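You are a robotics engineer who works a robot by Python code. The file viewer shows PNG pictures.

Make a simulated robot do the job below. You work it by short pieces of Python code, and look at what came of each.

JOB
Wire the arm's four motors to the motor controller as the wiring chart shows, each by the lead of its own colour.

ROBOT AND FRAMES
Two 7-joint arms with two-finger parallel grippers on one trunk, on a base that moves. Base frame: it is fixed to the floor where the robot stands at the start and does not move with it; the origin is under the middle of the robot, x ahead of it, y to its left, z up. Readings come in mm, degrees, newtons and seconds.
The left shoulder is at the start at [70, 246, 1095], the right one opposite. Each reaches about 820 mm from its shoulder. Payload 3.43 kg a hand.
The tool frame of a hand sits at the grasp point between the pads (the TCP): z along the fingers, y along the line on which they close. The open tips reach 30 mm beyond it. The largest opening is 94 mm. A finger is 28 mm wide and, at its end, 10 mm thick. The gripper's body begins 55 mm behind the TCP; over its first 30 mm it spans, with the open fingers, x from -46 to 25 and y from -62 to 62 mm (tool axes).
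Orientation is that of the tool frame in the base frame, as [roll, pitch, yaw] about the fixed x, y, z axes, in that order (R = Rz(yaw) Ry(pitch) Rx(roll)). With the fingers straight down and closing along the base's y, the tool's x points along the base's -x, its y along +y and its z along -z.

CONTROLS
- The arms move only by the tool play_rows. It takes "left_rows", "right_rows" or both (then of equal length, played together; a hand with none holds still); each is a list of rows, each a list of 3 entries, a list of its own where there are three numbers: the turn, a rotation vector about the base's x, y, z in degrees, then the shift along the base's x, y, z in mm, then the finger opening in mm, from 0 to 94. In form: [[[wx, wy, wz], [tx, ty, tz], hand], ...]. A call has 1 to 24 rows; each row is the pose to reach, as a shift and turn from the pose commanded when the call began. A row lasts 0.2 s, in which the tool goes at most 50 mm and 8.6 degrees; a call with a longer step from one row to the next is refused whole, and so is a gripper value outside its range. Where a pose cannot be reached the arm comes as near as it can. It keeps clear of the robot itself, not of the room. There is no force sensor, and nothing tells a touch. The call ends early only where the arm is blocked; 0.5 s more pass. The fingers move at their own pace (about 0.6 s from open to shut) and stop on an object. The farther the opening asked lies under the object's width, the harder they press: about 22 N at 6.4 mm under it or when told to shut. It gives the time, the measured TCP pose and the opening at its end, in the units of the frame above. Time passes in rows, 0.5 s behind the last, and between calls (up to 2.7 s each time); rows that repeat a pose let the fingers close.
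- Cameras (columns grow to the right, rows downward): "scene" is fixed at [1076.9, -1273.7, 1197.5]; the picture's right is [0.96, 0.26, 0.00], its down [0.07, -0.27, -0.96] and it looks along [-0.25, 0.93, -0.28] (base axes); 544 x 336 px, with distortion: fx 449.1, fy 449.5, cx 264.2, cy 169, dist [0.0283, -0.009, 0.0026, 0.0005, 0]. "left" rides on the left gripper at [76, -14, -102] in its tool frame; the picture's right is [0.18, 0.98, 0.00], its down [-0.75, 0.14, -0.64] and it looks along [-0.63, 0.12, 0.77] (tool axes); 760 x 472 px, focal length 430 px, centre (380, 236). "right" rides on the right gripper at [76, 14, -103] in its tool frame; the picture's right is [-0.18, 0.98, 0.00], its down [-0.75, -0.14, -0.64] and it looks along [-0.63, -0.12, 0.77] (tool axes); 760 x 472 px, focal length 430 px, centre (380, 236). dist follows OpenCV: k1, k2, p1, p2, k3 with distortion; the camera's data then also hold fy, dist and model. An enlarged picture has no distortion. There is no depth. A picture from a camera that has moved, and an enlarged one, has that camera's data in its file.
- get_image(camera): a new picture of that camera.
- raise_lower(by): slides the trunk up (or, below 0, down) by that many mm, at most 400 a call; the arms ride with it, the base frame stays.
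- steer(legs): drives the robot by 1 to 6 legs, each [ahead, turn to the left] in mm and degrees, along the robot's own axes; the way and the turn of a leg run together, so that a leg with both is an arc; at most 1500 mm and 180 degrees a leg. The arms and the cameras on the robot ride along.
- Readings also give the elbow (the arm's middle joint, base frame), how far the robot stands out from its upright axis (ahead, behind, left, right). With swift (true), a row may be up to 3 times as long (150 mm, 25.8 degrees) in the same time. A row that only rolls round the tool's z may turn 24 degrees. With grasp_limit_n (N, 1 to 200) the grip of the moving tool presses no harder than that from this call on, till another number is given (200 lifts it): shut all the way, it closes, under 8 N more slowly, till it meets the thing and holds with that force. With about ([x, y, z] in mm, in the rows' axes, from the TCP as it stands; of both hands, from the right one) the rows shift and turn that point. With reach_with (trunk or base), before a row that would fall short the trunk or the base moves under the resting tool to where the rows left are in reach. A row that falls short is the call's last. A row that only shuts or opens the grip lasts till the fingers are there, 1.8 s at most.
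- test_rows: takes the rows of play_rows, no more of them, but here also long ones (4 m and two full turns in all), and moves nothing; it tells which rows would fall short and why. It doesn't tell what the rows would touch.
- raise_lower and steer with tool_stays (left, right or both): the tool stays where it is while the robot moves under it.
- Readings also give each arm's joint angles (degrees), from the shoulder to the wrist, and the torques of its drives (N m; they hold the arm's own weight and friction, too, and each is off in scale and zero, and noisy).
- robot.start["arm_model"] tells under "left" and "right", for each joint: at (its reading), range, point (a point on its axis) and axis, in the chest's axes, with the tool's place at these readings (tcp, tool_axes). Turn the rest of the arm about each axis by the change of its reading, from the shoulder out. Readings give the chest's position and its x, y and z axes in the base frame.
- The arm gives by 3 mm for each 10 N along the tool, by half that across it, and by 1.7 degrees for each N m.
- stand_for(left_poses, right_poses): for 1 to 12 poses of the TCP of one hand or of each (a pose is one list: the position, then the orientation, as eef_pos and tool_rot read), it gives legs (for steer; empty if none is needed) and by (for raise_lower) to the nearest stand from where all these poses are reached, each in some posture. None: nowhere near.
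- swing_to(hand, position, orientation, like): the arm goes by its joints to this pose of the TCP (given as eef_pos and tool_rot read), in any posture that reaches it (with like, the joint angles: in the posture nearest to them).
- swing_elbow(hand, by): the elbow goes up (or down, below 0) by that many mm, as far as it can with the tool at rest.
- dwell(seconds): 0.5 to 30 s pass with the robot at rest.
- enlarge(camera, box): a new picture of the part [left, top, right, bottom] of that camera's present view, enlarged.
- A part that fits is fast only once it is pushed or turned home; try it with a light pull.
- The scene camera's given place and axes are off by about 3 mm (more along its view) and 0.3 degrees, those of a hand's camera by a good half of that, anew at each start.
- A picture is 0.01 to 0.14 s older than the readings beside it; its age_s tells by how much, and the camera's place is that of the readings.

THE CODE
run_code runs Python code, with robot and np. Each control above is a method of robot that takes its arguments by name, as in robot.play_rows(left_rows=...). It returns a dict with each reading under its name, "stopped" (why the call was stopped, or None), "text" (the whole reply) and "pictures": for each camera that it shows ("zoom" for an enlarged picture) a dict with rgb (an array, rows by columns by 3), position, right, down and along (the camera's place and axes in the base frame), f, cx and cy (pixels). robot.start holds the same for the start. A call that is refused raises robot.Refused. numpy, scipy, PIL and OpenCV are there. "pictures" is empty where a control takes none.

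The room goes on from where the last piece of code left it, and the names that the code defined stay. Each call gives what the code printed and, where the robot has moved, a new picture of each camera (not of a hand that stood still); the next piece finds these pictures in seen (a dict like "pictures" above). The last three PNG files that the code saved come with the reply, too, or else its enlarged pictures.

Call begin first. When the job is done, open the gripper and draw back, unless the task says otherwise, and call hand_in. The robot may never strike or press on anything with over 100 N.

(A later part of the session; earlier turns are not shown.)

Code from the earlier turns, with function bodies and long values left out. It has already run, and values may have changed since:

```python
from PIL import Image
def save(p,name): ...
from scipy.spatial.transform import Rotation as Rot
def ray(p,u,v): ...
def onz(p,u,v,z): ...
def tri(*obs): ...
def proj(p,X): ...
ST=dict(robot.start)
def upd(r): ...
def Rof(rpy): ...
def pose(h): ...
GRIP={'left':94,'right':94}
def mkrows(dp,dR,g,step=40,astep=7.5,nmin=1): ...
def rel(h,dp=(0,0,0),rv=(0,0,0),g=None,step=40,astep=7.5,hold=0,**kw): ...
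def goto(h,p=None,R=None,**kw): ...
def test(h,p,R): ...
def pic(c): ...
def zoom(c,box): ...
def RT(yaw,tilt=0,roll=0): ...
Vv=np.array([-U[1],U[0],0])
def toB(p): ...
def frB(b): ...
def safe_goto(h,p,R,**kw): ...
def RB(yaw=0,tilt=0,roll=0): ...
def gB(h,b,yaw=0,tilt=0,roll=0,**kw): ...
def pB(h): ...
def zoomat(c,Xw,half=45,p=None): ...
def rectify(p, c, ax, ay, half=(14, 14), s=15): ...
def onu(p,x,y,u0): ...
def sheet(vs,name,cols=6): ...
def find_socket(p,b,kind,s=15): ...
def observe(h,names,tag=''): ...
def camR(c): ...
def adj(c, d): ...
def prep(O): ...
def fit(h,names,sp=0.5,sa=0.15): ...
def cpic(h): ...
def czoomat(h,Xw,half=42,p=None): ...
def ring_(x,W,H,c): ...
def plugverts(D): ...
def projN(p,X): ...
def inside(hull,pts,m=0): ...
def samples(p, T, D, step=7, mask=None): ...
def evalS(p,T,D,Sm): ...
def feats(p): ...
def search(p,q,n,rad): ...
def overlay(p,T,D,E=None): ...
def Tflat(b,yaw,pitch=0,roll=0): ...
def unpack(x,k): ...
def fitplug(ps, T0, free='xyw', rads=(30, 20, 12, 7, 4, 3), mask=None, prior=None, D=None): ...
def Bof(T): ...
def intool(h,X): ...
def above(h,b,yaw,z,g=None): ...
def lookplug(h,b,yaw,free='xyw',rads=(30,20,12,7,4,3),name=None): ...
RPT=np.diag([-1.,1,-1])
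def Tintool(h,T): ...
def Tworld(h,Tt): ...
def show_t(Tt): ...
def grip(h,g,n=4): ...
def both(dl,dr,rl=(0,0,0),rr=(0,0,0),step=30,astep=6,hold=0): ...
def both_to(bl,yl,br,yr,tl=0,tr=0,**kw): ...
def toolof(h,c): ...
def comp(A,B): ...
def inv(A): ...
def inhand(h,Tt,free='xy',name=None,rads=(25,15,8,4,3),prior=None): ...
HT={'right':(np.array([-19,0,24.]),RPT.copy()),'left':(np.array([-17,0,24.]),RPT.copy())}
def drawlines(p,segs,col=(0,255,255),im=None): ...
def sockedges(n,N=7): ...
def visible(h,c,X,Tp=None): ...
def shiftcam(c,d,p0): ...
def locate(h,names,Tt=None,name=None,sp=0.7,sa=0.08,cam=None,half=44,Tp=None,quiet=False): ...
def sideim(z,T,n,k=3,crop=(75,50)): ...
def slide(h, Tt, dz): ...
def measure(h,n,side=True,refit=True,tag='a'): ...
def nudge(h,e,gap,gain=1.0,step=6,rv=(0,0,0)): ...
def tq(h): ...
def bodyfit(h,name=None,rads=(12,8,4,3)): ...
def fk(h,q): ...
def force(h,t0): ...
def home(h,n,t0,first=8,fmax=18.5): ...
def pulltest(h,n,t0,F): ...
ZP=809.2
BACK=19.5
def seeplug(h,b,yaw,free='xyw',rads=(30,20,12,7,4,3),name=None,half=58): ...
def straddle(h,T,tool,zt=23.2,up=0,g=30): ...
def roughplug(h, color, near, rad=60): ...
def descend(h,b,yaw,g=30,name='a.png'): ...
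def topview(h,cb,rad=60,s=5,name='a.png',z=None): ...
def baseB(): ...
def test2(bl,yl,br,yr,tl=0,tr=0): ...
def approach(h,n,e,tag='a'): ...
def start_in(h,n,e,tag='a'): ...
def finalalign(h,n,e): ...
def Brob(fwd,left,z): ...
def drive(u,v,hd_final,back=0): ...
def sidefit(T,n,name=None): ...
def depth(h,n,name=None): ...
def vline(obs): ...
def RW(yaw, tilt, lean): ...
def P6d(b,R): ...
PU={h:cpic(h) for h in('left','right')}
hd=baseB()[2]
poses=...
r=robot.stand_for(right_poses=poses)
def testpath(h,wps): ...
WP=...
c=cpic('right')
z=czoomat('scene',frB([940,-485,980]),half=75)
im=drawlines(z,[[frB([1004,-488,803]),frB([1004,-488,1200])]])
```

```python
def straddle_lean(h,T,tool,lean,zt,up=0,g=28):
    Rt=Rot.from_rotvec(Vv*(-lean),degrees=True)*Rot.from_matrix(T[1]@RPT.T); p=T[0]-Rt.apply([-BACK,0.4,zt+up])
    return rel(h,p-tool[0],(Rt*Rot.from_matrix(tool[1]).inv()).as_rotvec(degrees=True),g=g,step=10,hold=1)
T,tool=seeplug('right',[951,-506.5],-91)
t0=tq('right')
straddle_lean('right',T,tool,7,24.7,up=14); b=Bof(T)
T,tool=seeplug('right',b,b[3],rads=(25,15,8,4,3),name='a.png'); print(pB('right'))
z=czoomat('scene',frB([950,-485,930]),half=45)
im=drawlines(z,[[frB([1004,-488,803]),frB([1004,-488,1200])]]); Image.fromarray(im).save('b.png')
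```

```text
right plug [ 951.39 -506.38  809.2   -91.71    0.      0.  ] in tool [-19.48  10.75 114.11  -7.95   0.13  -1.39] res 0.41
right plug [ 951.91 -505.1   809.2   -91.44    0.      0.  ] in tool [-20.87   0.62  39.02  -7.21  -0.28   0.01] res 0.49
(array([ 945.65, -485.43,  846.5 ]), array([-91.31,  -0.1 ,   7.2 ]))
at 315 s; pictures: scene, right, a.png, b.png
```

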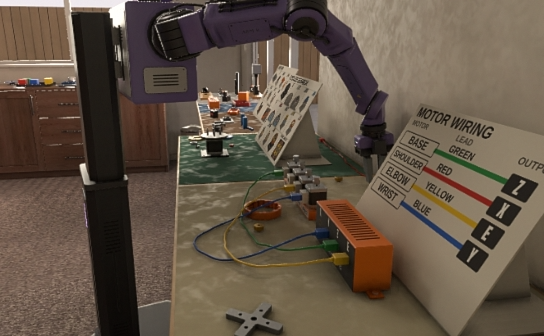

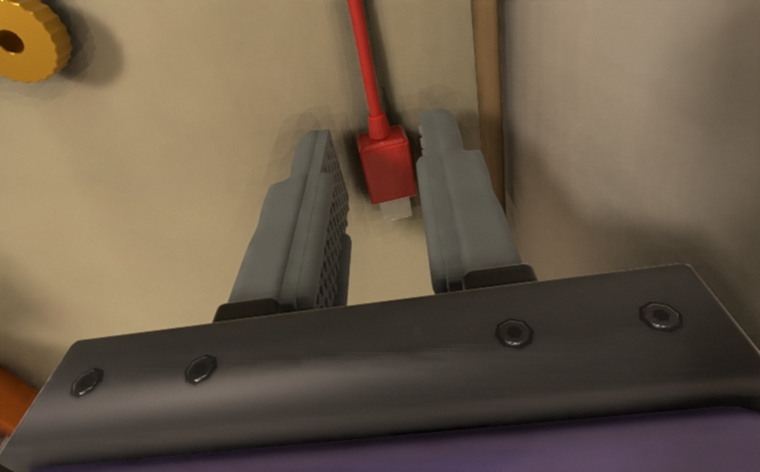

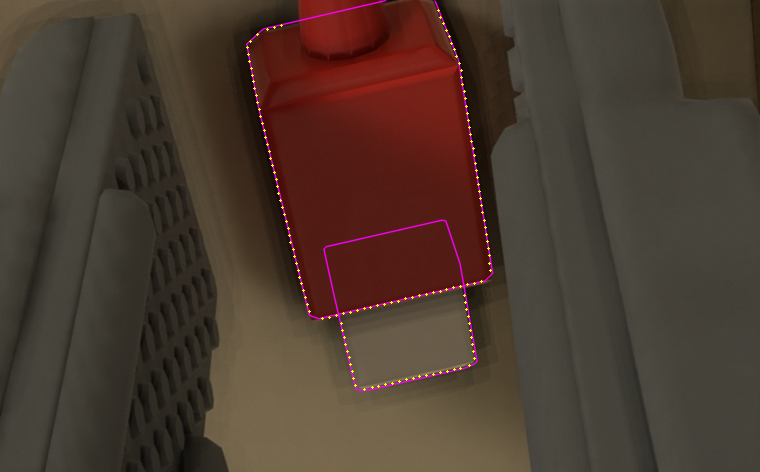

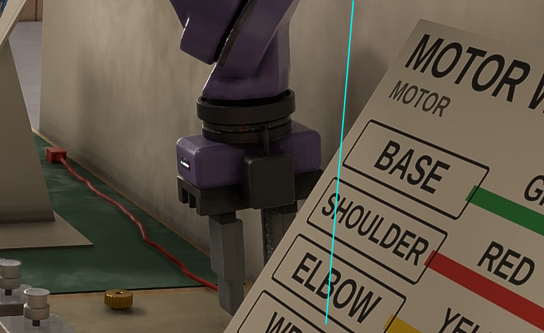

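```python
straddle_lean('right',T,tool,4,24.0); b=Bof(T)
T,tool=seeplug('right',b,b[3],rads=(25,15,8,4,3)); print(pB('right'))
Tt=comp(inv(tool),T)
if abs(Tt[0][0]+19.5)<1.8 and abs(Tt[0][1])<2.5 and Tt[0][2]<25.6:
    grip('right',0); print(ST['right_grip_width'])
    rel('right',frB([-3,0,15]),step=6)
    HT['right']=inhand('right',(np.array([Tt[0][0],0.3,Tt[0][2]-0.6]),RPT.copy()),'xy',rads=(15,8,4,3),name='b.png')
```

```text
right plug [ 952.41 -505.66  809.2   -91.11    0.      0.  ] in tool [-19.95   0.47  23.69  -3.73  -0.05   0.2 ] res 0.52
(array([ 950.2 , -486.78,  833.4 ]), array([-91.29,   0.1 ,   3.8 ]))
15.8
right in hand [-20.51   0.41  23.09   0.     0.     0.  ] res 0.44
at 318 s; pictures: scene, right, b.png
```

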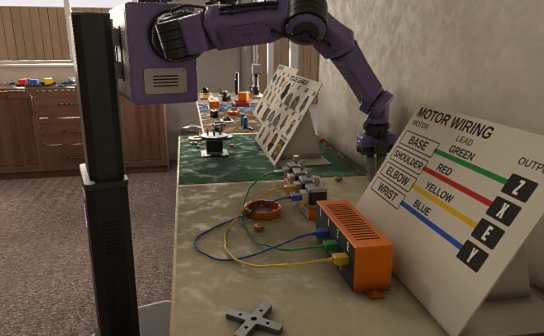

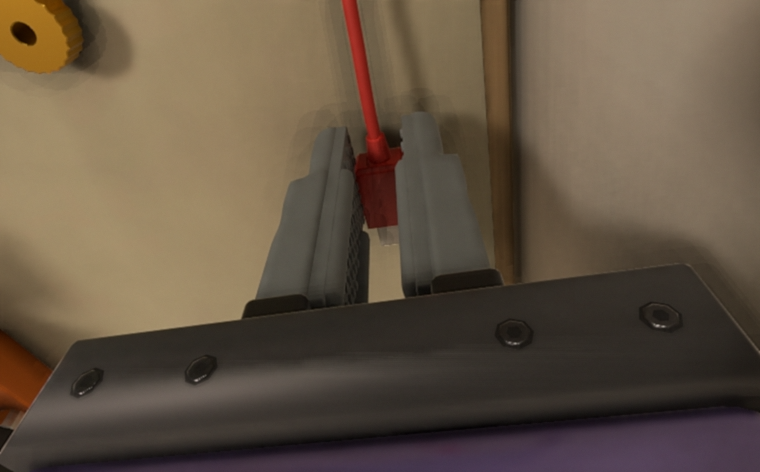

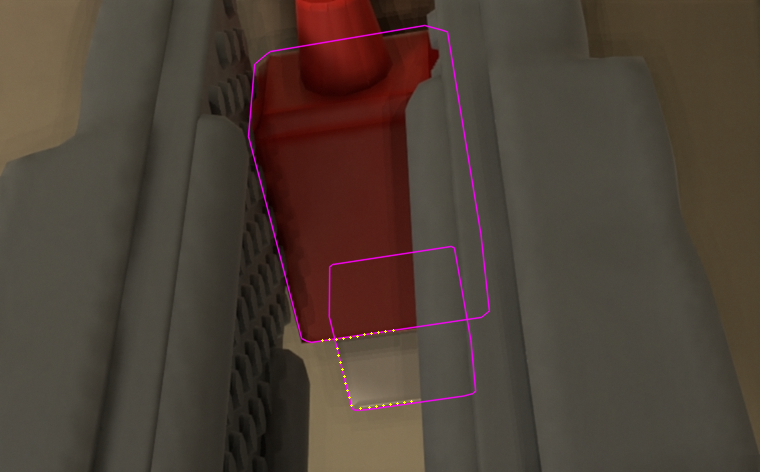

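```python
safe_goto('right',frB([935,-490,950]),RW(-90,10,8),step=15)
safe_goto('right',frB([925,-480,1150]),RW(-80,35,10),step=15,astep=4)
z=czoomat('scene',frB([930,-300,960]),half=85); save(z,'a.png')
print(ST['right_joint angles'],ST['right_grip_width'])
print(testpath('right',[([920,-440,1300],RW(-50,55,0)),([915,-370,1440],RW(-35,65,0)),([800,-340,1470],RW(-35,65,0))]))
```

```text
[148.1, 17.2, 18.5, 92.0, -38.2, -91.0, 159.2] 15.8
every row is in reach
at 324 s; pictures: scene, right, a.png
```

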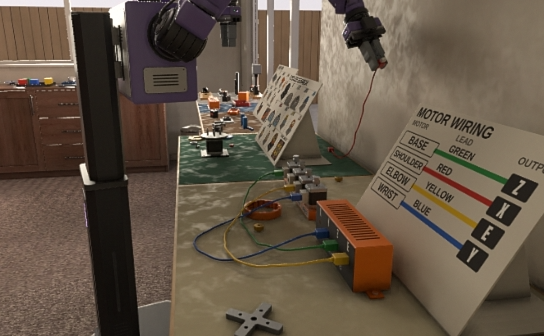

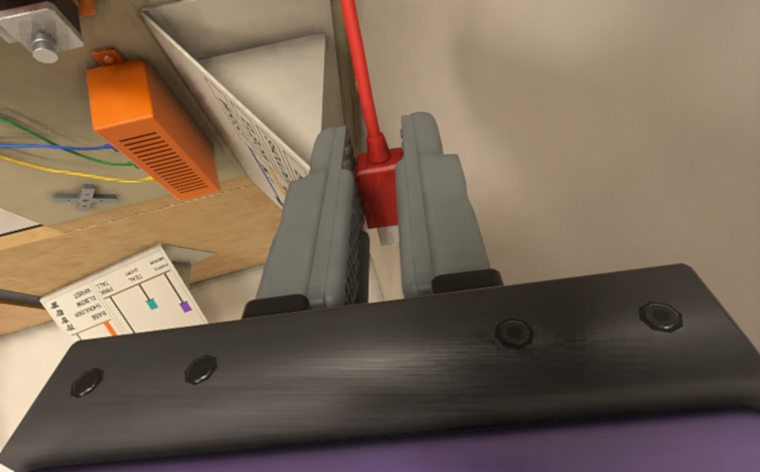

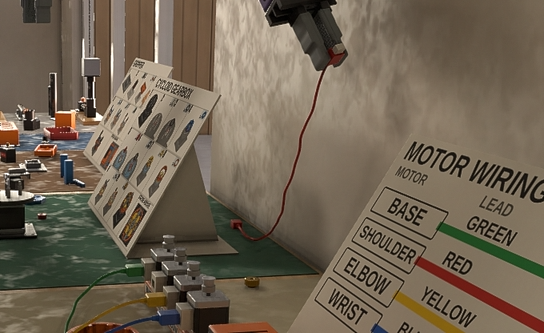

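```python
safe_goto('right',frB([925,-440,1300]),RW(-55,55,0),step=12,astep=3)
z=czoomat('scene',frB([930,-300,960]),half=85); save(z,'a.png')
safe_goto('right',frB([930,-400,1380]),RW(-45,65,0),step=8,astep=2)
z=czoomat('scene',frB([930,-350,900]),half=55); save(z,'b.png')
```

```text
at 330 s; pictures: scene, right, a.png, b.png
```

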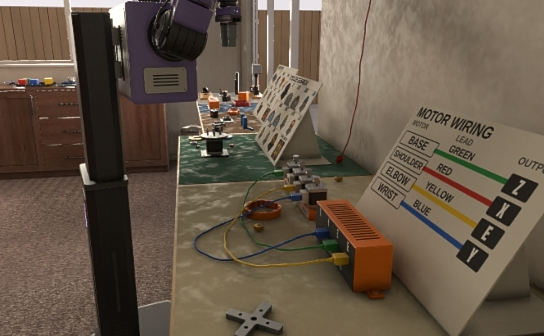

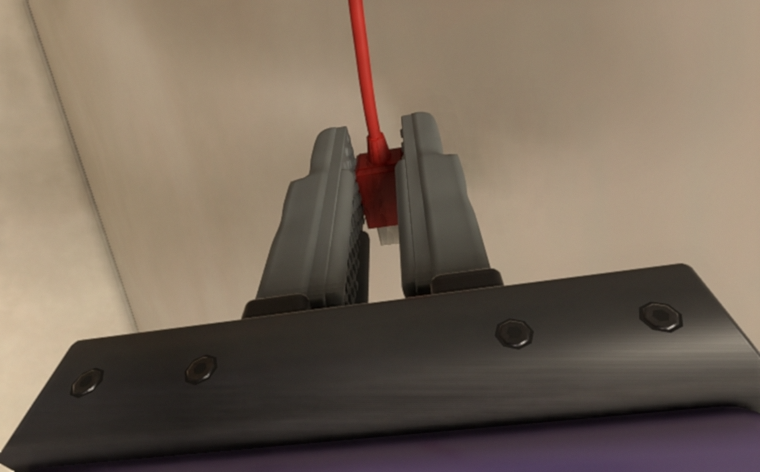

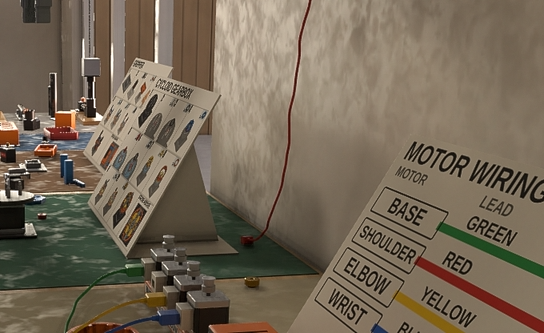

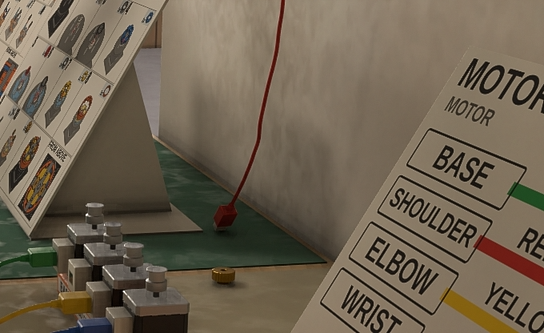

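```python
print(testpath('right',[([925,-380,1450],RW(-45,68,0)),([915,-380,1520],RW(-45,70,0)),([750,-370,1520],RW(-45,70,0)),([650,-360,1520],RW(-45,70,0))]))
safe_goto('right',frB([928,-385,1450]),RW(-45,68,0),step=6,astep=2)
safe_goto('right',frB([915,-385,1520]),RW(-45,70,0),step=10,astep=2)
upd(robot.dwell(seconds=4))
z=czoomat('scene',frB([900,-380,960]),half=70); save(z,'a.png'); print(pB('right'),ST['right_joint angles'])
```

```text
right hand would fall short: row 13, 14, 15, 16 (row 13: joint 1, 6 at its end (1 is at the shoulder); short by 27.0 mm and 0.0 degrees; no clear posture reaches the last pose from here; it does with the base -100.0 mm ahead and 0.0 to the left; it does with the tool turned by [-10.0, -28.0, 0.0] degrees about the base axes; with reach_with the robot looks for a place from which the rows are in reach)
(array([ 916.  , -385.98, 1519.5 ]), array([-44.99,  70.4 ,  -0.07])) [158.3, 2.2, 35.5, 57.0, -47.1, -115.5, 113.1]
at 339 s; pictures: scene, right, a.png
```

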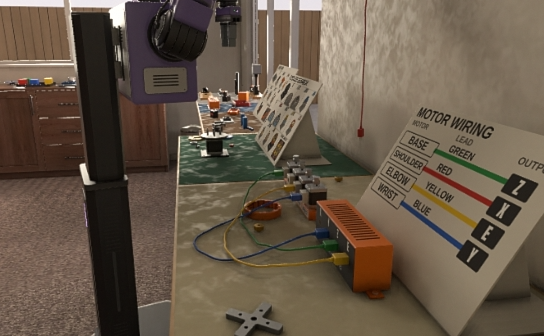

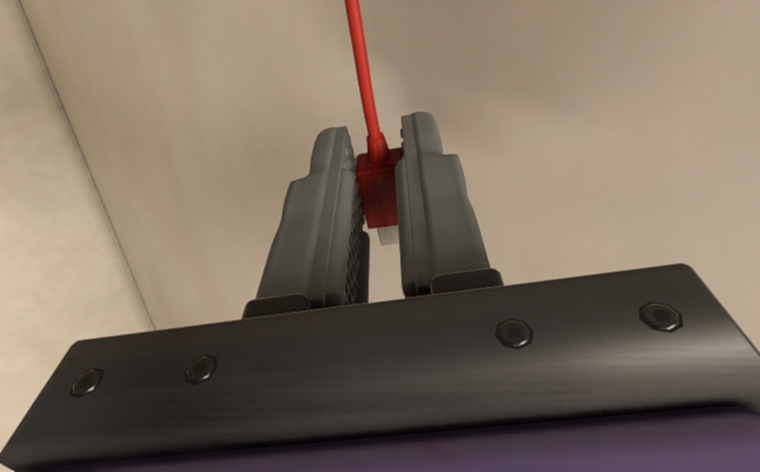

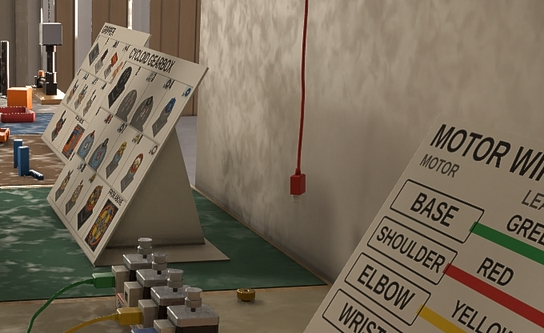

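```python
safe_goto('right',frB([860,-360,1520]),RW(-45,70,0),step=10,astep=2)
r=upd(robot.steer(legs=[[0,-14.6]],tool_stays='right')); print(baseB(),pB('right'),pB('left'))
r=upd(robot.steer(legs=[[-60,0],[-60,0],[-60,0],[-60,0]])); print(baseB(),pB('right'),pB('left'))
upd(robot.dwell(seconds=4))
z=czoomat('scene',frB([620,-360,900]),half=70); save(z,'a.png')
```

```text
[ 302.36 -292.15    0.5 ] (array([ 858.92, -360.03, 1520.6 ]), array([-45.04,  69.8 ,   0.21])) (array([ 674.04,  -30.08, 1201.2 ]), array([15.4, -0.2,  0.1]))
[  66.58 -293.32    0.3 ] (array([ 624.69, -360.7 , 1519.3 ]), array([-45.02,  69.7 ,   0.1 ])) (array([ 438.46,  -30.57, 1201.1 ]), array([15.2, -0.3,  0.1]))
at 354 s; pictures: scene, right, left, a.png
```

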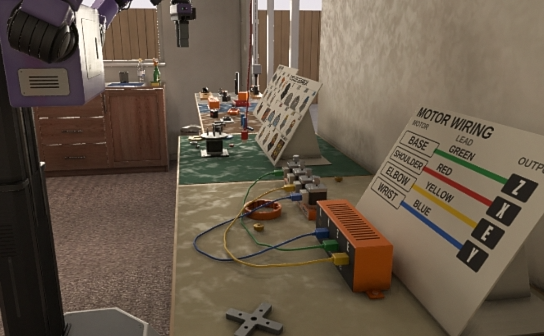

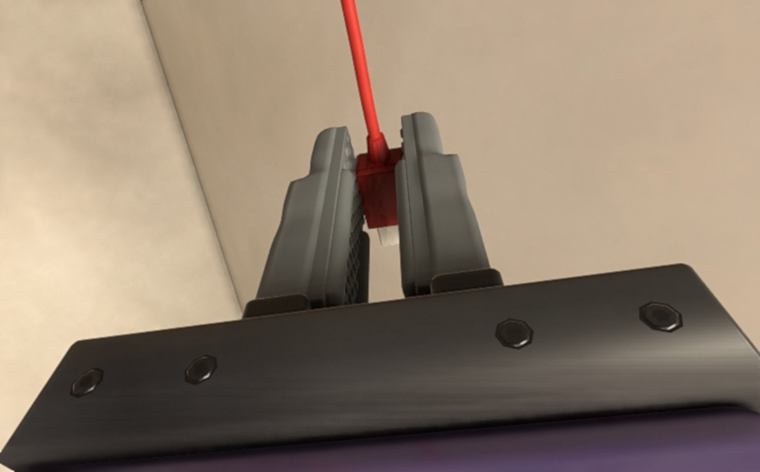

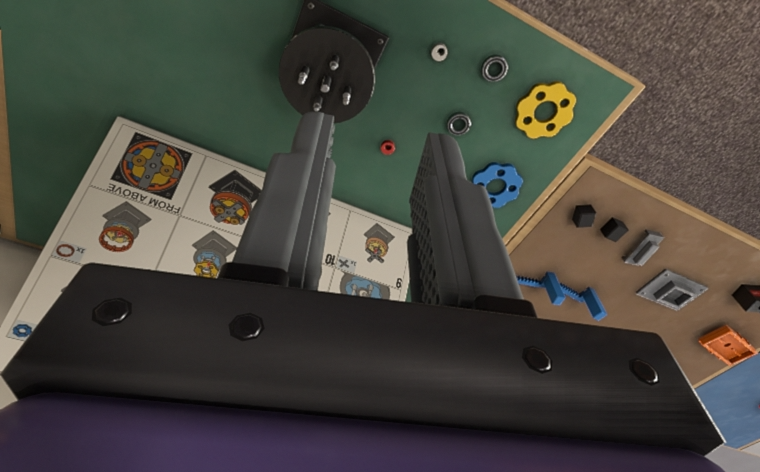

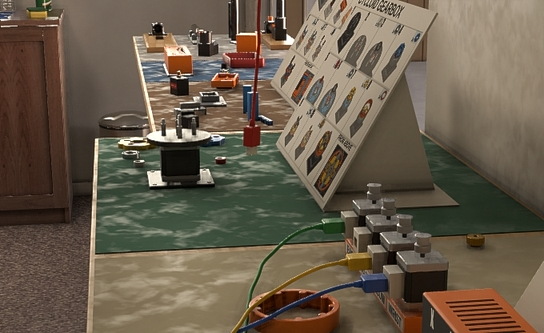

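```python
for b in([600,-200,833],[560,-260,833],[500,-260,833]):
    for yw in(80,100,115,130):
        t=testpath('left',[([520,-120,1050],RB(yw/2,0)),([b[0],b[1],920],RB(yw,0)),(b,RB(yw,0))])
        print('L',b,yw,t[:90])
for b in([560,-230],[560,-280],[500,-250],[600,-280]):
    for yw,tl in((-60,45),(-80,45),(-80,25),(-95,30)):
        t=testpath('right',[([b[0],b[1],1440],RB(yw,tl)),([b[0],b[1]-20,1370],RB(yw,tl))])
        print('R',b,yw,tl,t[:110])
```

```text
L [600, -200, 833] 80 every row is in reach
L [600, -200, 833] 100 every row is in reach
L [600, -200, 833] 115 every row is in reach
L [600, -200, 833] 130 every row is in reach
L [560, -260, 833] 80 every row is in reach
L [560, -260, 833] 100 every row is in reach
L [560, -260, 833] 115 every row is in reach
L [560, -260, 833] 130 every row is in reach
L [500, -260, 833] 80 every row is in reach
L [500, -260, 833] 100 every row is in reach
L [500, -260, 833] 115 every row is in reach
L [500, -260, 833] 130 left hand would fall short: row 8, 9, 10, 11, 12 (row 8: the arm would meet the robot's bo
R [560, -230] -60 45 right hand would fall short: row 1, 2, 3, 4, 5, 6, 7, 8 (row 1: the arm would meet the robot's body; short by 
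R [560, -230] -80 45 right hand would fall short: row 1, 2, 3, 4, 5, 6, 7, 8 (row 1: the arm would meet the robot's body; short by 
R [560, -230] -80 25 right hand would fall short: row 1, 2, 3, 4, 5, 6, 7, 8 (row 1: the arm would meet the robot's body; short by 
R [560, -230] -95 30 right hand would fall short: row 1, 2, 3, 4, 5, 6, 7, 8 (row 1: the arm would meet the robot's body; short by 
R [560, -280] -60 45 right hand would fall short: row 2, 3, 4, 5, 6 (row 2: the arm would meet the robot's body; short by 32.0 mm a
R [560, -280] -80 45 right hand would fall short: row 1, 2, 3, 4, 5, 6, 7, 8 (row 1: the arm would meet the robot's body; short by 
R [560, -280] -80 25 right hand would fall short: row 1, 2, 3, 4, 5, 6, 7, 8 (row 1: the arm would meet the robot's body; short by 
R [560, -280] -95 30 right hand would fall short: row 1, 2, 3, 4, 5, 6, 7, 8 (row 1: the arm would meet the robot's body; short by 
R [500, -250] -60 45 right hand would fall short: row 2, 3, 4, 5, 6, 7 (row 2: the arm would meet the robot's body; short by 34.0 m
R [500, -250] -80 45 right hand would fall short: row 1, 2, 3, 4, 5, 6, 7, 8 (row 1: the arm would meet the robot's body; short by 
R [500, -250] -80 25 right hand would fall short: row 1, 2, 3, 4, 5, 6, 7, 8 (row 1: the arm would meet the robot's body; short by 
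R [500, -250] -95 30 right hand would fall short: row 1, 2, 3, 4, 5, 6, 7, 8 (row 1: the arm would meet the robot's body; short by 
R [600, -280] -60 45 right hand would fall short: row 2, 3, 4, 5, 6, 7, 8 (row 2: the arm would meet the robot's body; short by 29.
R [600, -280] -80 45 right hand would fall short: row 1, 2, 3, 4, 5, 6, 7, 8 (row 1: the arm would meet the robot's body; short by 
R [600, -280] -80 25 right hand would fall short: row 1, 2, 3, 4, 5, 6, 7, 8 (row 1: the arm would meet the robot's body; short by 
R [600, -280] -95 30 right hand would fall short: row 1, 2, 3, 4, 5, 6, 7, 8 (row 1: the arm would meet the robot's body; short by
at 357 s; pictures: scene
```

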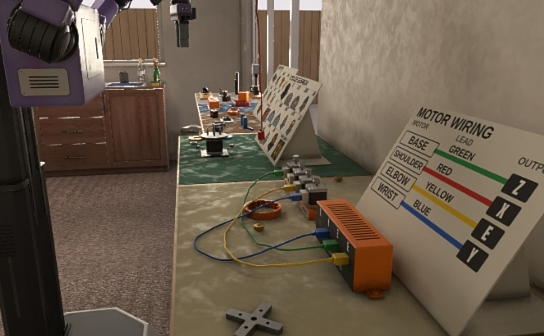

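```python
r=upd(robot.steer(legs=[[0,20]],tool_stays='right')); print(baseB(),pB('right'),pB('left'))
for b in([560,-250],[560,-290],[590,-300]):
    for yw,tl in((-60,55),(-70,50),(-80,45)):
        t=testpath('right',[([b[0],b[1],1460],RB(yw,tl)),([b[0],b[1]-10,1380],RB(yw,tl)),([b[0]+25,b[1]-110,1280],RB(yw,tl)),([590,-600,1100],RB(-85,0))])
        print('R',b,yw,tl,t[:130])
```

```text
[  62.91 -290.29   20.1 ] (array([ 621.4 , -361.37, 1519.3 ]), array([-45.02,  69.8 ,   0.1 ])) (array([ 324.28,   79.5 , 1202.  ]), array([35.4, -0.2,  0. ]))
R [560, -250] -60 55 right hand would fall short: row 15, 16 (row 15: joint 1, 7 at its end (1 is at the shoulder); short by 27.0 mm and 5.0 degrees; a
R [560, -250] -70 50 right hand would fall short: row 3, 4, 5, 6, 15, 16 (row 3: the arm would meet the robot's body; short by 7.0 mm and 2.0 degrees; 
R [560, -250] -80 45 right hand would fall short: row 3, 4, 5, 6, 7, 8, 15, 16 (row 3: the arm would meet the robot's body; short by 23.0 mm and 7.0 de
R [560, -290] -60 55 right hand would fall short: row 15, 16 (row 15: joint 1, 7 at its end (1 is at the shoulder); short by 45.0 mm and 11.0 degrees; 
R [560, -290] -70 50 right hand would fall short: row 4, 15, 16 (row 4: the arm would meet the robot's body; short by 14.0 mm and 4.0 degrees; another 
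R [560, -290] -80 45 right hand would fall short: row 3, 4, 5, 6, 15, 16 (row 3: the arm would meet the robot's body; short by 5.0 mm and 2.0 degrees; 
R [590, -300] -60 55 right hand would fall short: row 15, 16 (row 15: joint 1, 7 at its end (1 is at the shoulder); short by 16.0 mm and 3.0 degrees; a
R [590, -300] -70 50 right hand would fall short: row 15, 16 (row 15: joint 1, 7 at its end (1 is at the shoulder); short by 23.0 mm and 4.0 degrees; a
R [590, -300] -80 45 right hand would fall short: row 4, 5, 6, 15, 16 (row 4: the arm would meet the robot's body; short by 22.0 mm and 10.0 degrees; a
at 364 s; pictures: scene, left
```

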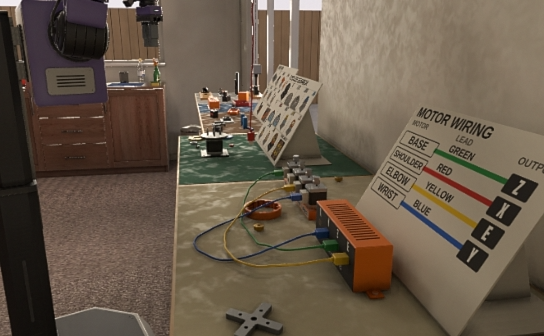

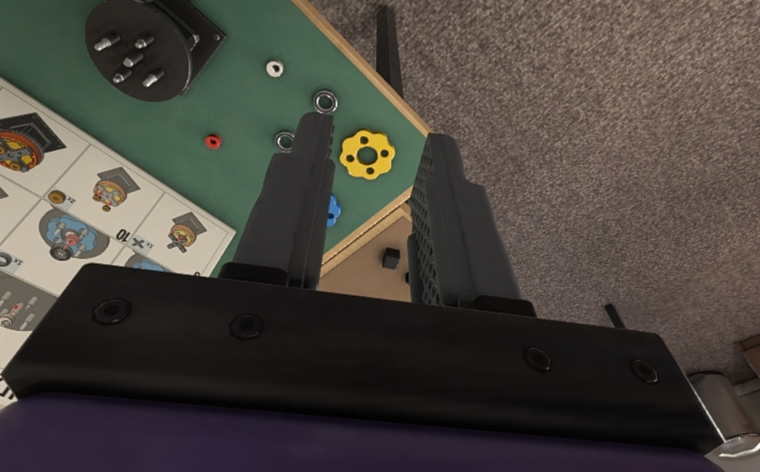

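```python
safe_goto('right',frB([565,-270,1470]),RB(-60,55),step=7,astep=2)
upd(robot.dwell(seconds=12))
ims=[]
for i in range(3):
    ims.append(czoomat('scene',frB([555,-250,850]),half=35)['rgb']); upd(robot.dwell(seconds=0.5))
safe_goto('right',frB([565,-270,1405]),RB(-60,55),step=8,hold=3)
ims.append(czoomat('scene',frB([555,-250,850]),half=35)['rgb'])
sheet(ims,'a.png',2)
```

```text
at 387 s; pictures: scene, right, a.png
```

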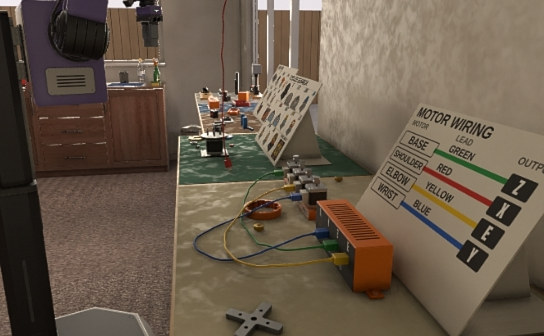

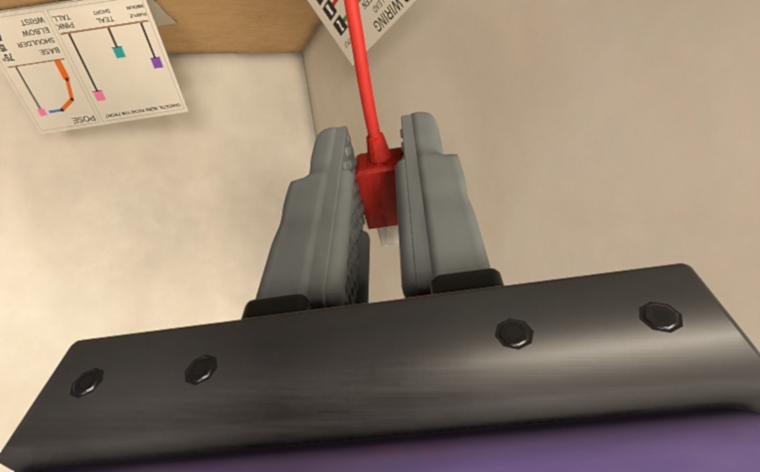

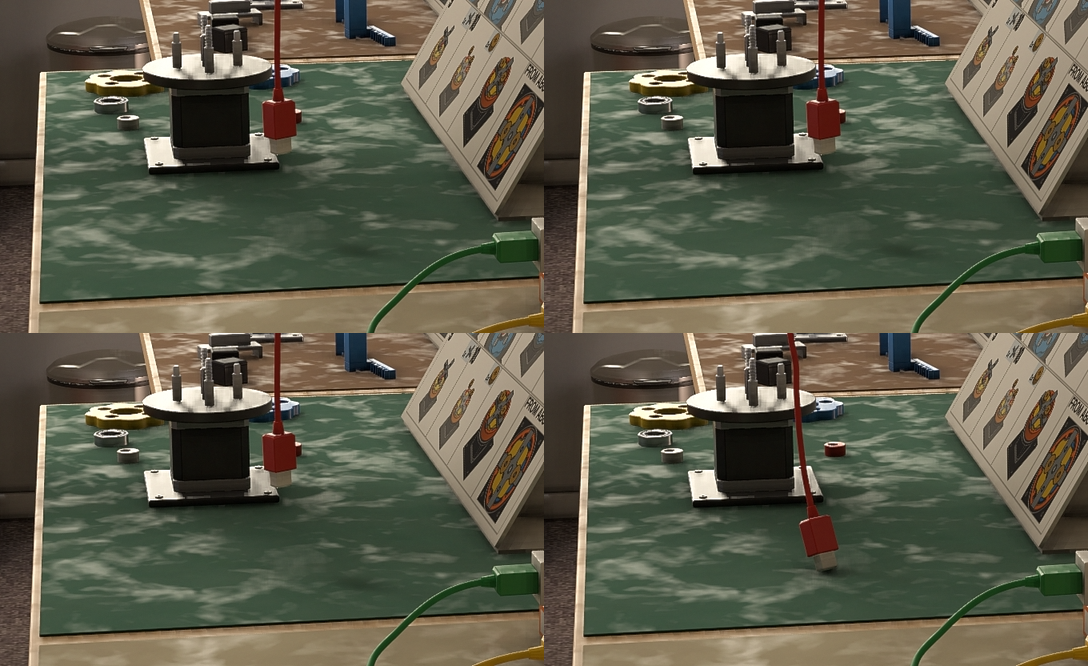

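```python
ims=[]
for b,yw,tl in(([585,-350,1400],-62,55),([598,-400,1350],-65,50),([605,-470,1270],-68,40),([610,-560,1170],-70,25)):
    safe_goto('right',frB(b),RB(yw,tl),step=10,astep=3)
    ims.append(czoomat('scene',frB([560,-280,830]),half=30)['rgb'])
sheet(ims,'a.png',2)
```

```text
at 399 s; pictures: scene, right, a.png
```

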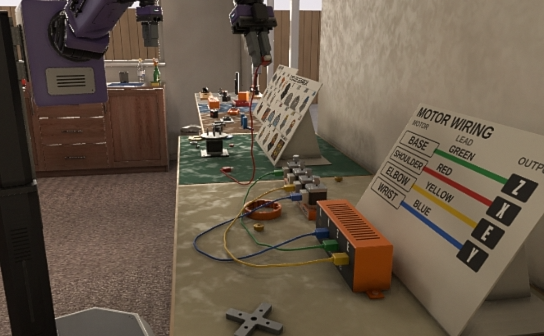

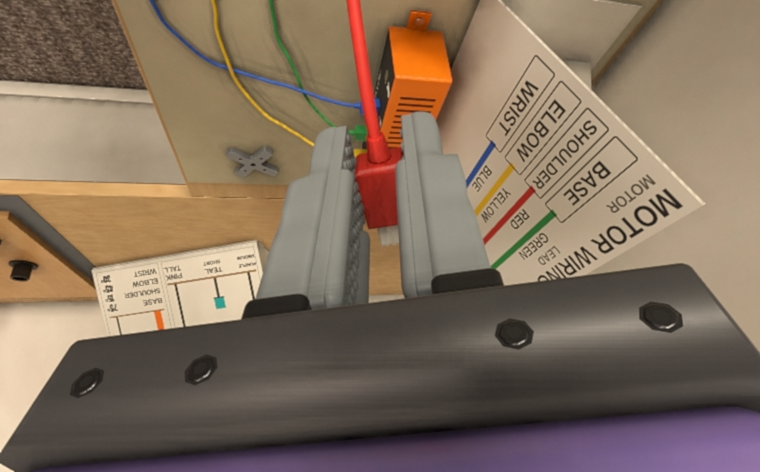

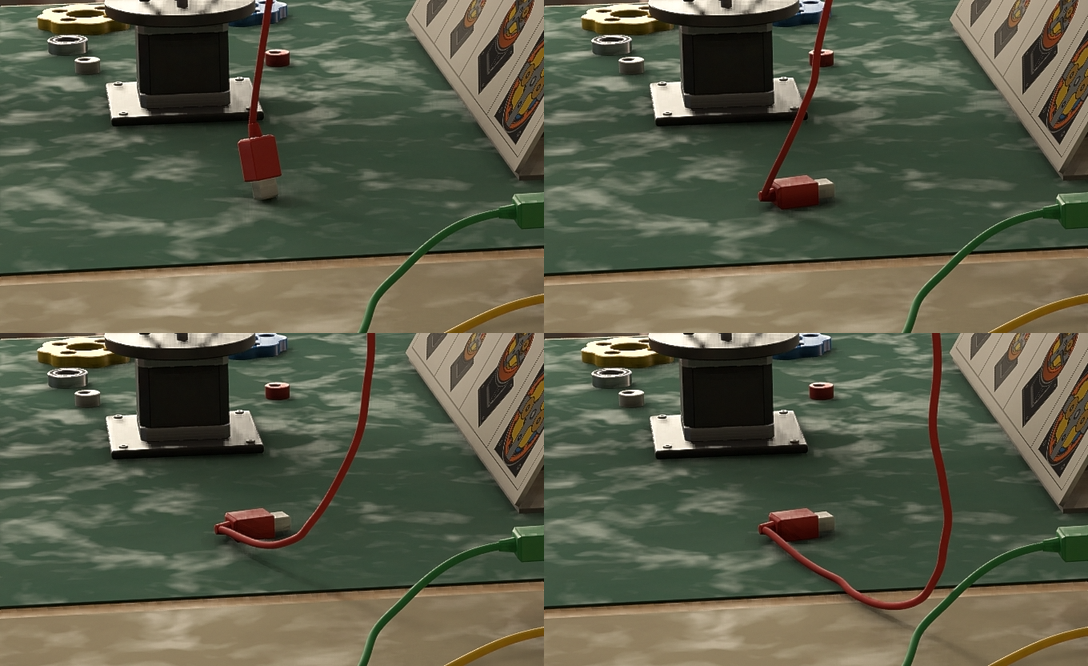

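```python
safe_goto('right',frB([590,-580,1170]),RB(-60,10),step=10,astep=3)
r=upd(robot.steer(legs=[[0,-20]],tool_stays='right')); print(baseB(),pB('right'),pB('left'))
cs=cpic('scene'); pb=toB(onz(cs,228,170,ZP)); print(pb)
gB('left',[500,-200,1050],20,0,g=40)
gB('left',[pb[0]-15,pb[1]-5,920],20,0)
topview('left',pb[:2],name='a.png')
```

```text
[  61.06 -291.19    0.1 ] (array([ 589.92, -581.27, 1170.6 ]), array([-60.47,  10.2 ,  -0.39])) (array([ 435.44,  -31.14, 1202.2 ]), array([15.3, -0.2,  0.1]))
[ 553.91 -272.88  809.2 ]
at 408 s; pictures: scene, right, left, a.png
```

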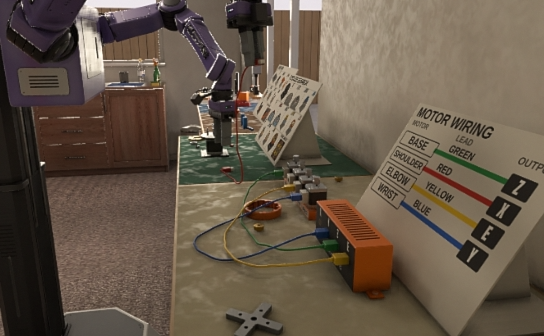

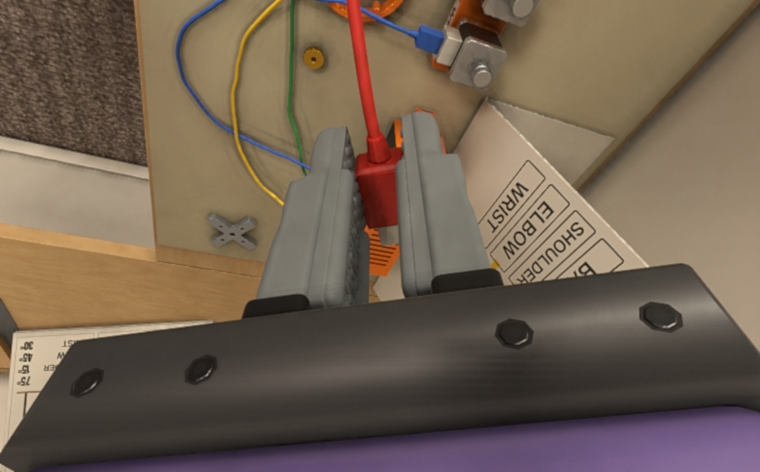

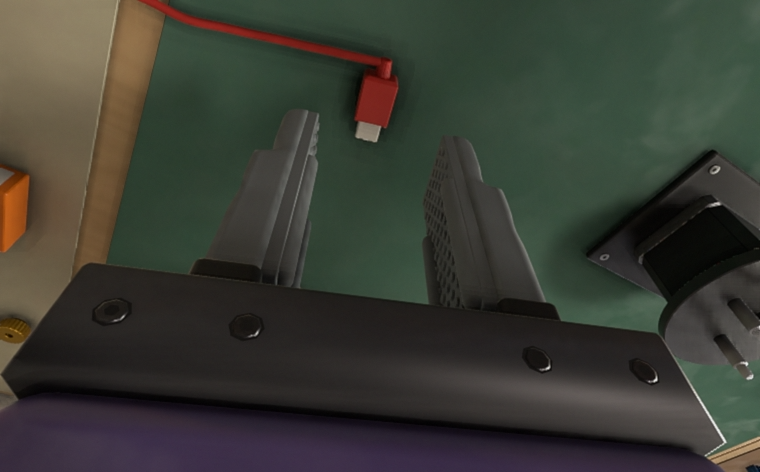

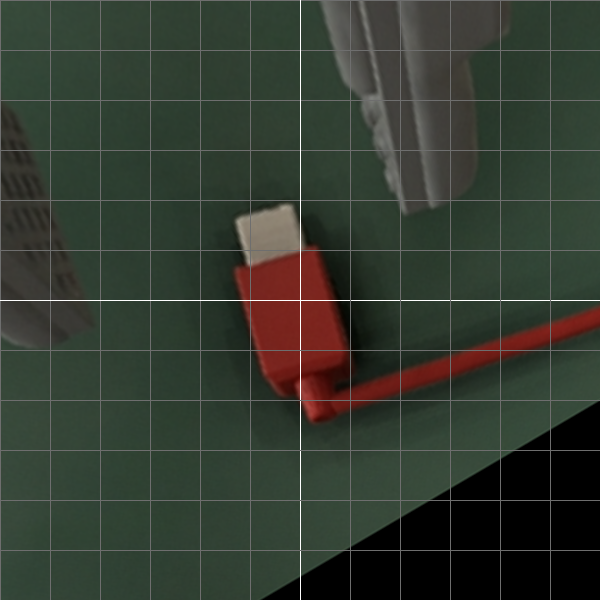

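```python
ims=[czoomat('left',frB([545,-275,809]),half=60)['rgb']]
gB('left',[520,-280,960],20,0)
for b in([480,-620,1150],[450,-690,1150],[435,-740,1150]):
    safe_goto('right',frB(b),RB(-70,5),step=8,astep=3)
    ims.append(cpic('left')['rgb'])
sheet(ims,'a.png',2)
```

```text
at 417 s; pictures: scene, right, left, a.png
```

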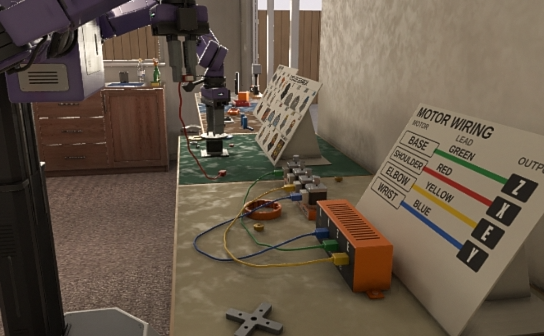

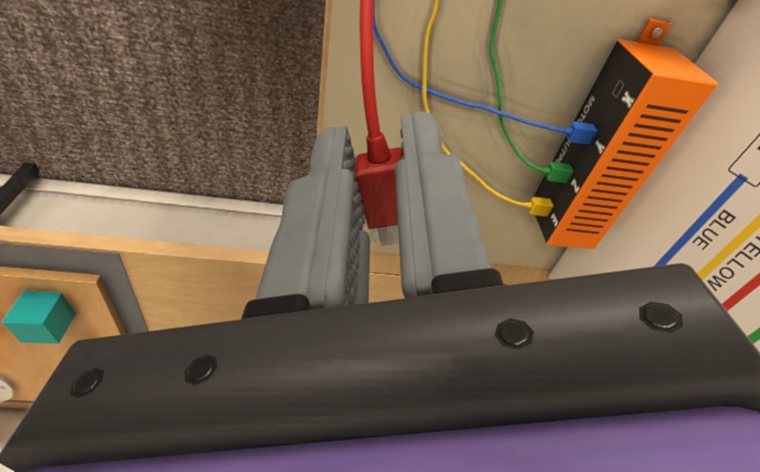

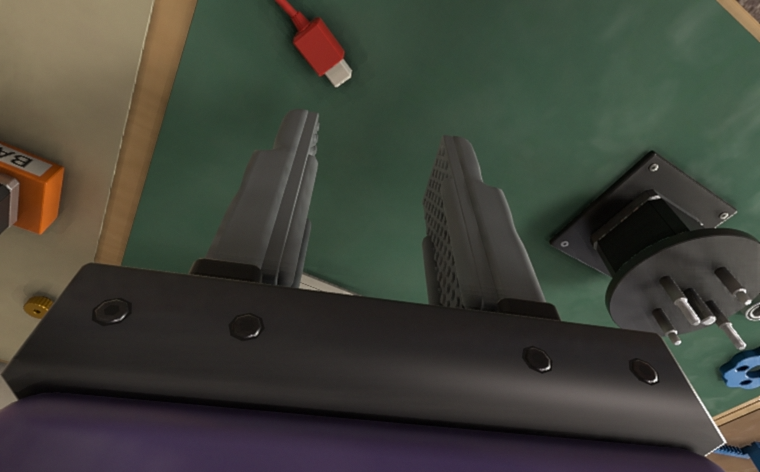

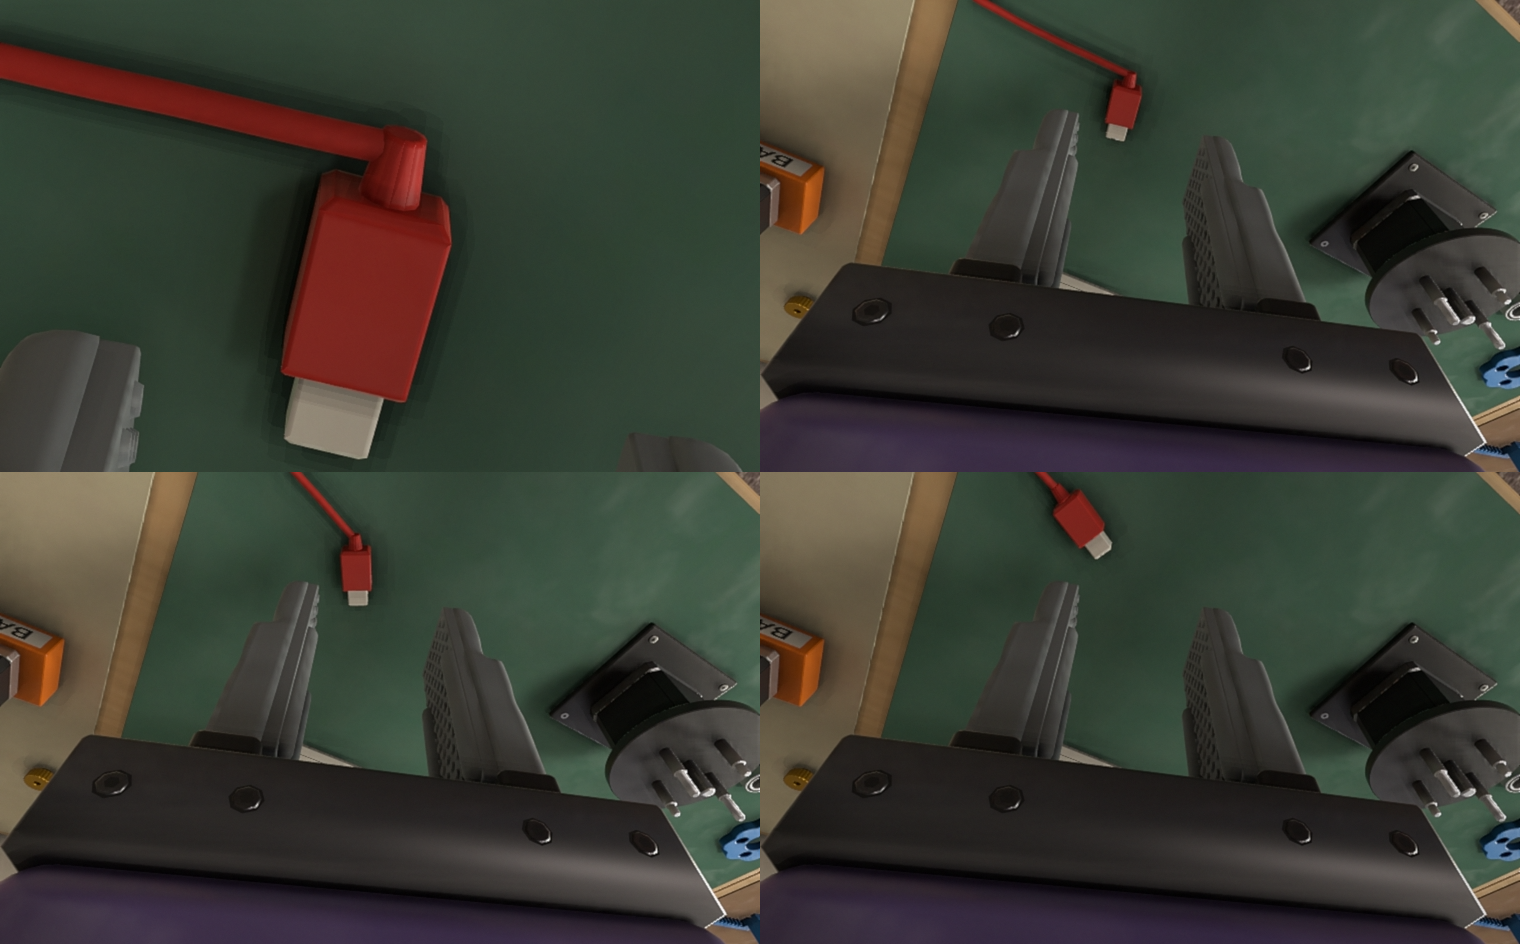

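```python
safe_goto('right',frB([437,-733,1135]),RB(-70,5),step=6,astep=3)
c=cpic('left'); fr=toB(onz(c,331,69,ZP+6)); rr=toB(onz(c,306,28,ZP+6)); yw=np.degrees(np.arctan2(*(fr-rr)[1::-1])); print(fr,rr,yw)
f=np.array([np.cos(np.radians(yw)),np.sin(np.radians(yw)),0])
gB('left',np.r_[(fr-20*f)[:2],900],yw,0)
topview('left',fr[:2],name='a.png')
z=czoomat('scene',frB(fr),half=28); save(z,'b.png')
```

```text
[ 539.49 -296.73  815.2 ] [ 527.04 -317.99  815.2 ] 59.641749815431794
at 421 s; pictures: scene, right, left, a.png, b.png
```

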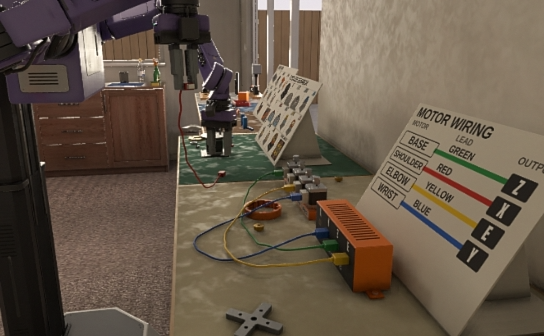

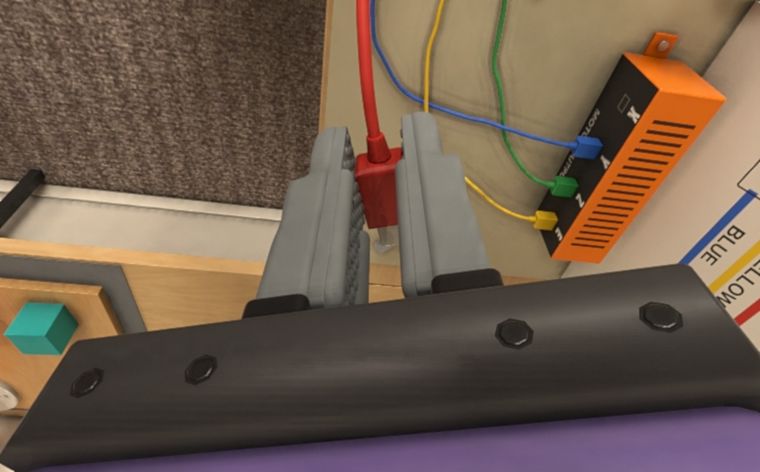

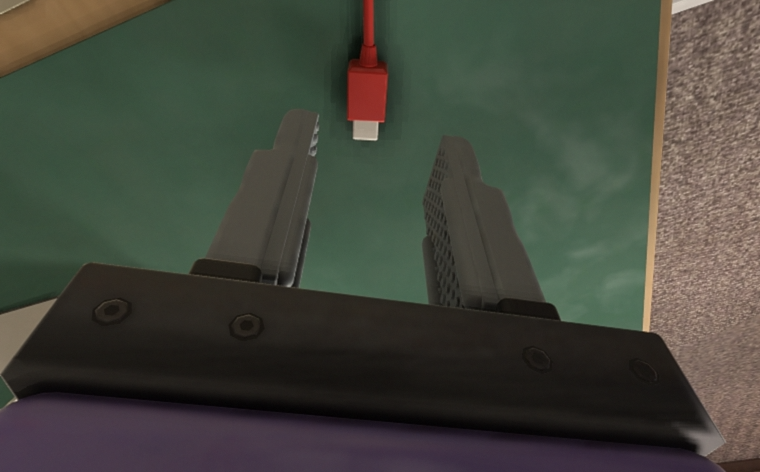

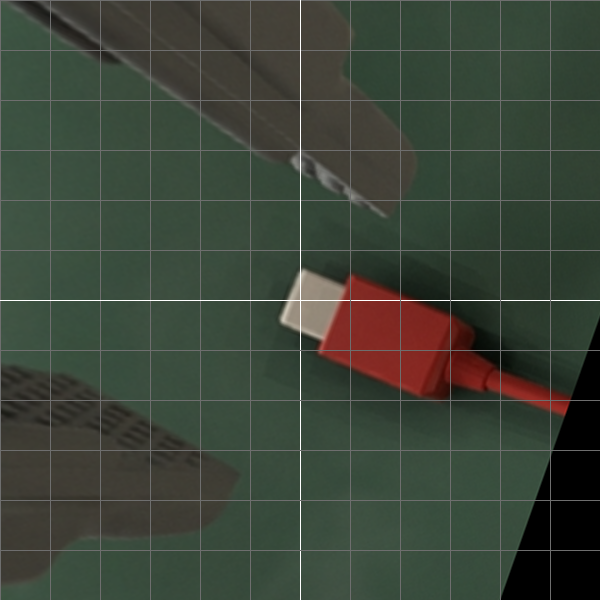

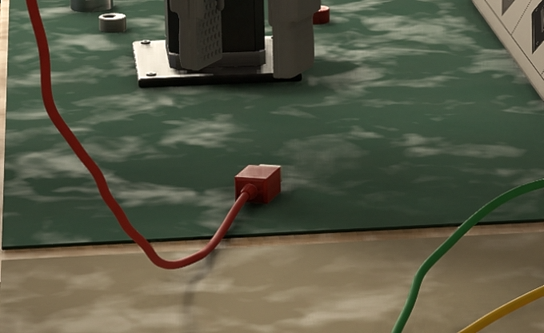

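```python
TL,tool=descend('left',[536.5,-303.9],67)
Tt=comp(inv(tool),TL)
if abs(Tt[0][0]+19.5)<1.6 and abs(Tt[0][1])<2.5:
    grip('left',0); print(ST['left_grip_width'])
    rel('left',frB([-1,-3,15]),step=6)
    HT['left']=inhand('left',(np.array([Tt[0][0],0.5,Tt[0][2]-0.5]),RPT.copy()),'xy',rads=(15,8,4,3),name='b.png')
```

```text
left plug [ 536.7  -303.89  809.2    67.3     0.      0.  ] in tool [-11.41  -1.94  90.02   0.14   0.02   7.49] res 0.06
left plug [ 537.15 -305.99  809.2    67.61    0.      0.  ] in tool [-18.31   0.86  34.45  -0.01  -0.14   0.76] res 1.01
left plug [ 537.08 -305.25  809.2    67.48    0.      0.  ] in tool [-19.71   0.3   23.26   0.24   0.08  -0.41] res 0.88
(array([ 527.82, -322.59,  833.2 ]), array([68. , -0.1, -0.2]))
16.0
left in hand [-19.73   0.04  22.76   0.     0.     0.  ] res 0.38
at 425 s; pictures: scene, left, a.png, b.png
```

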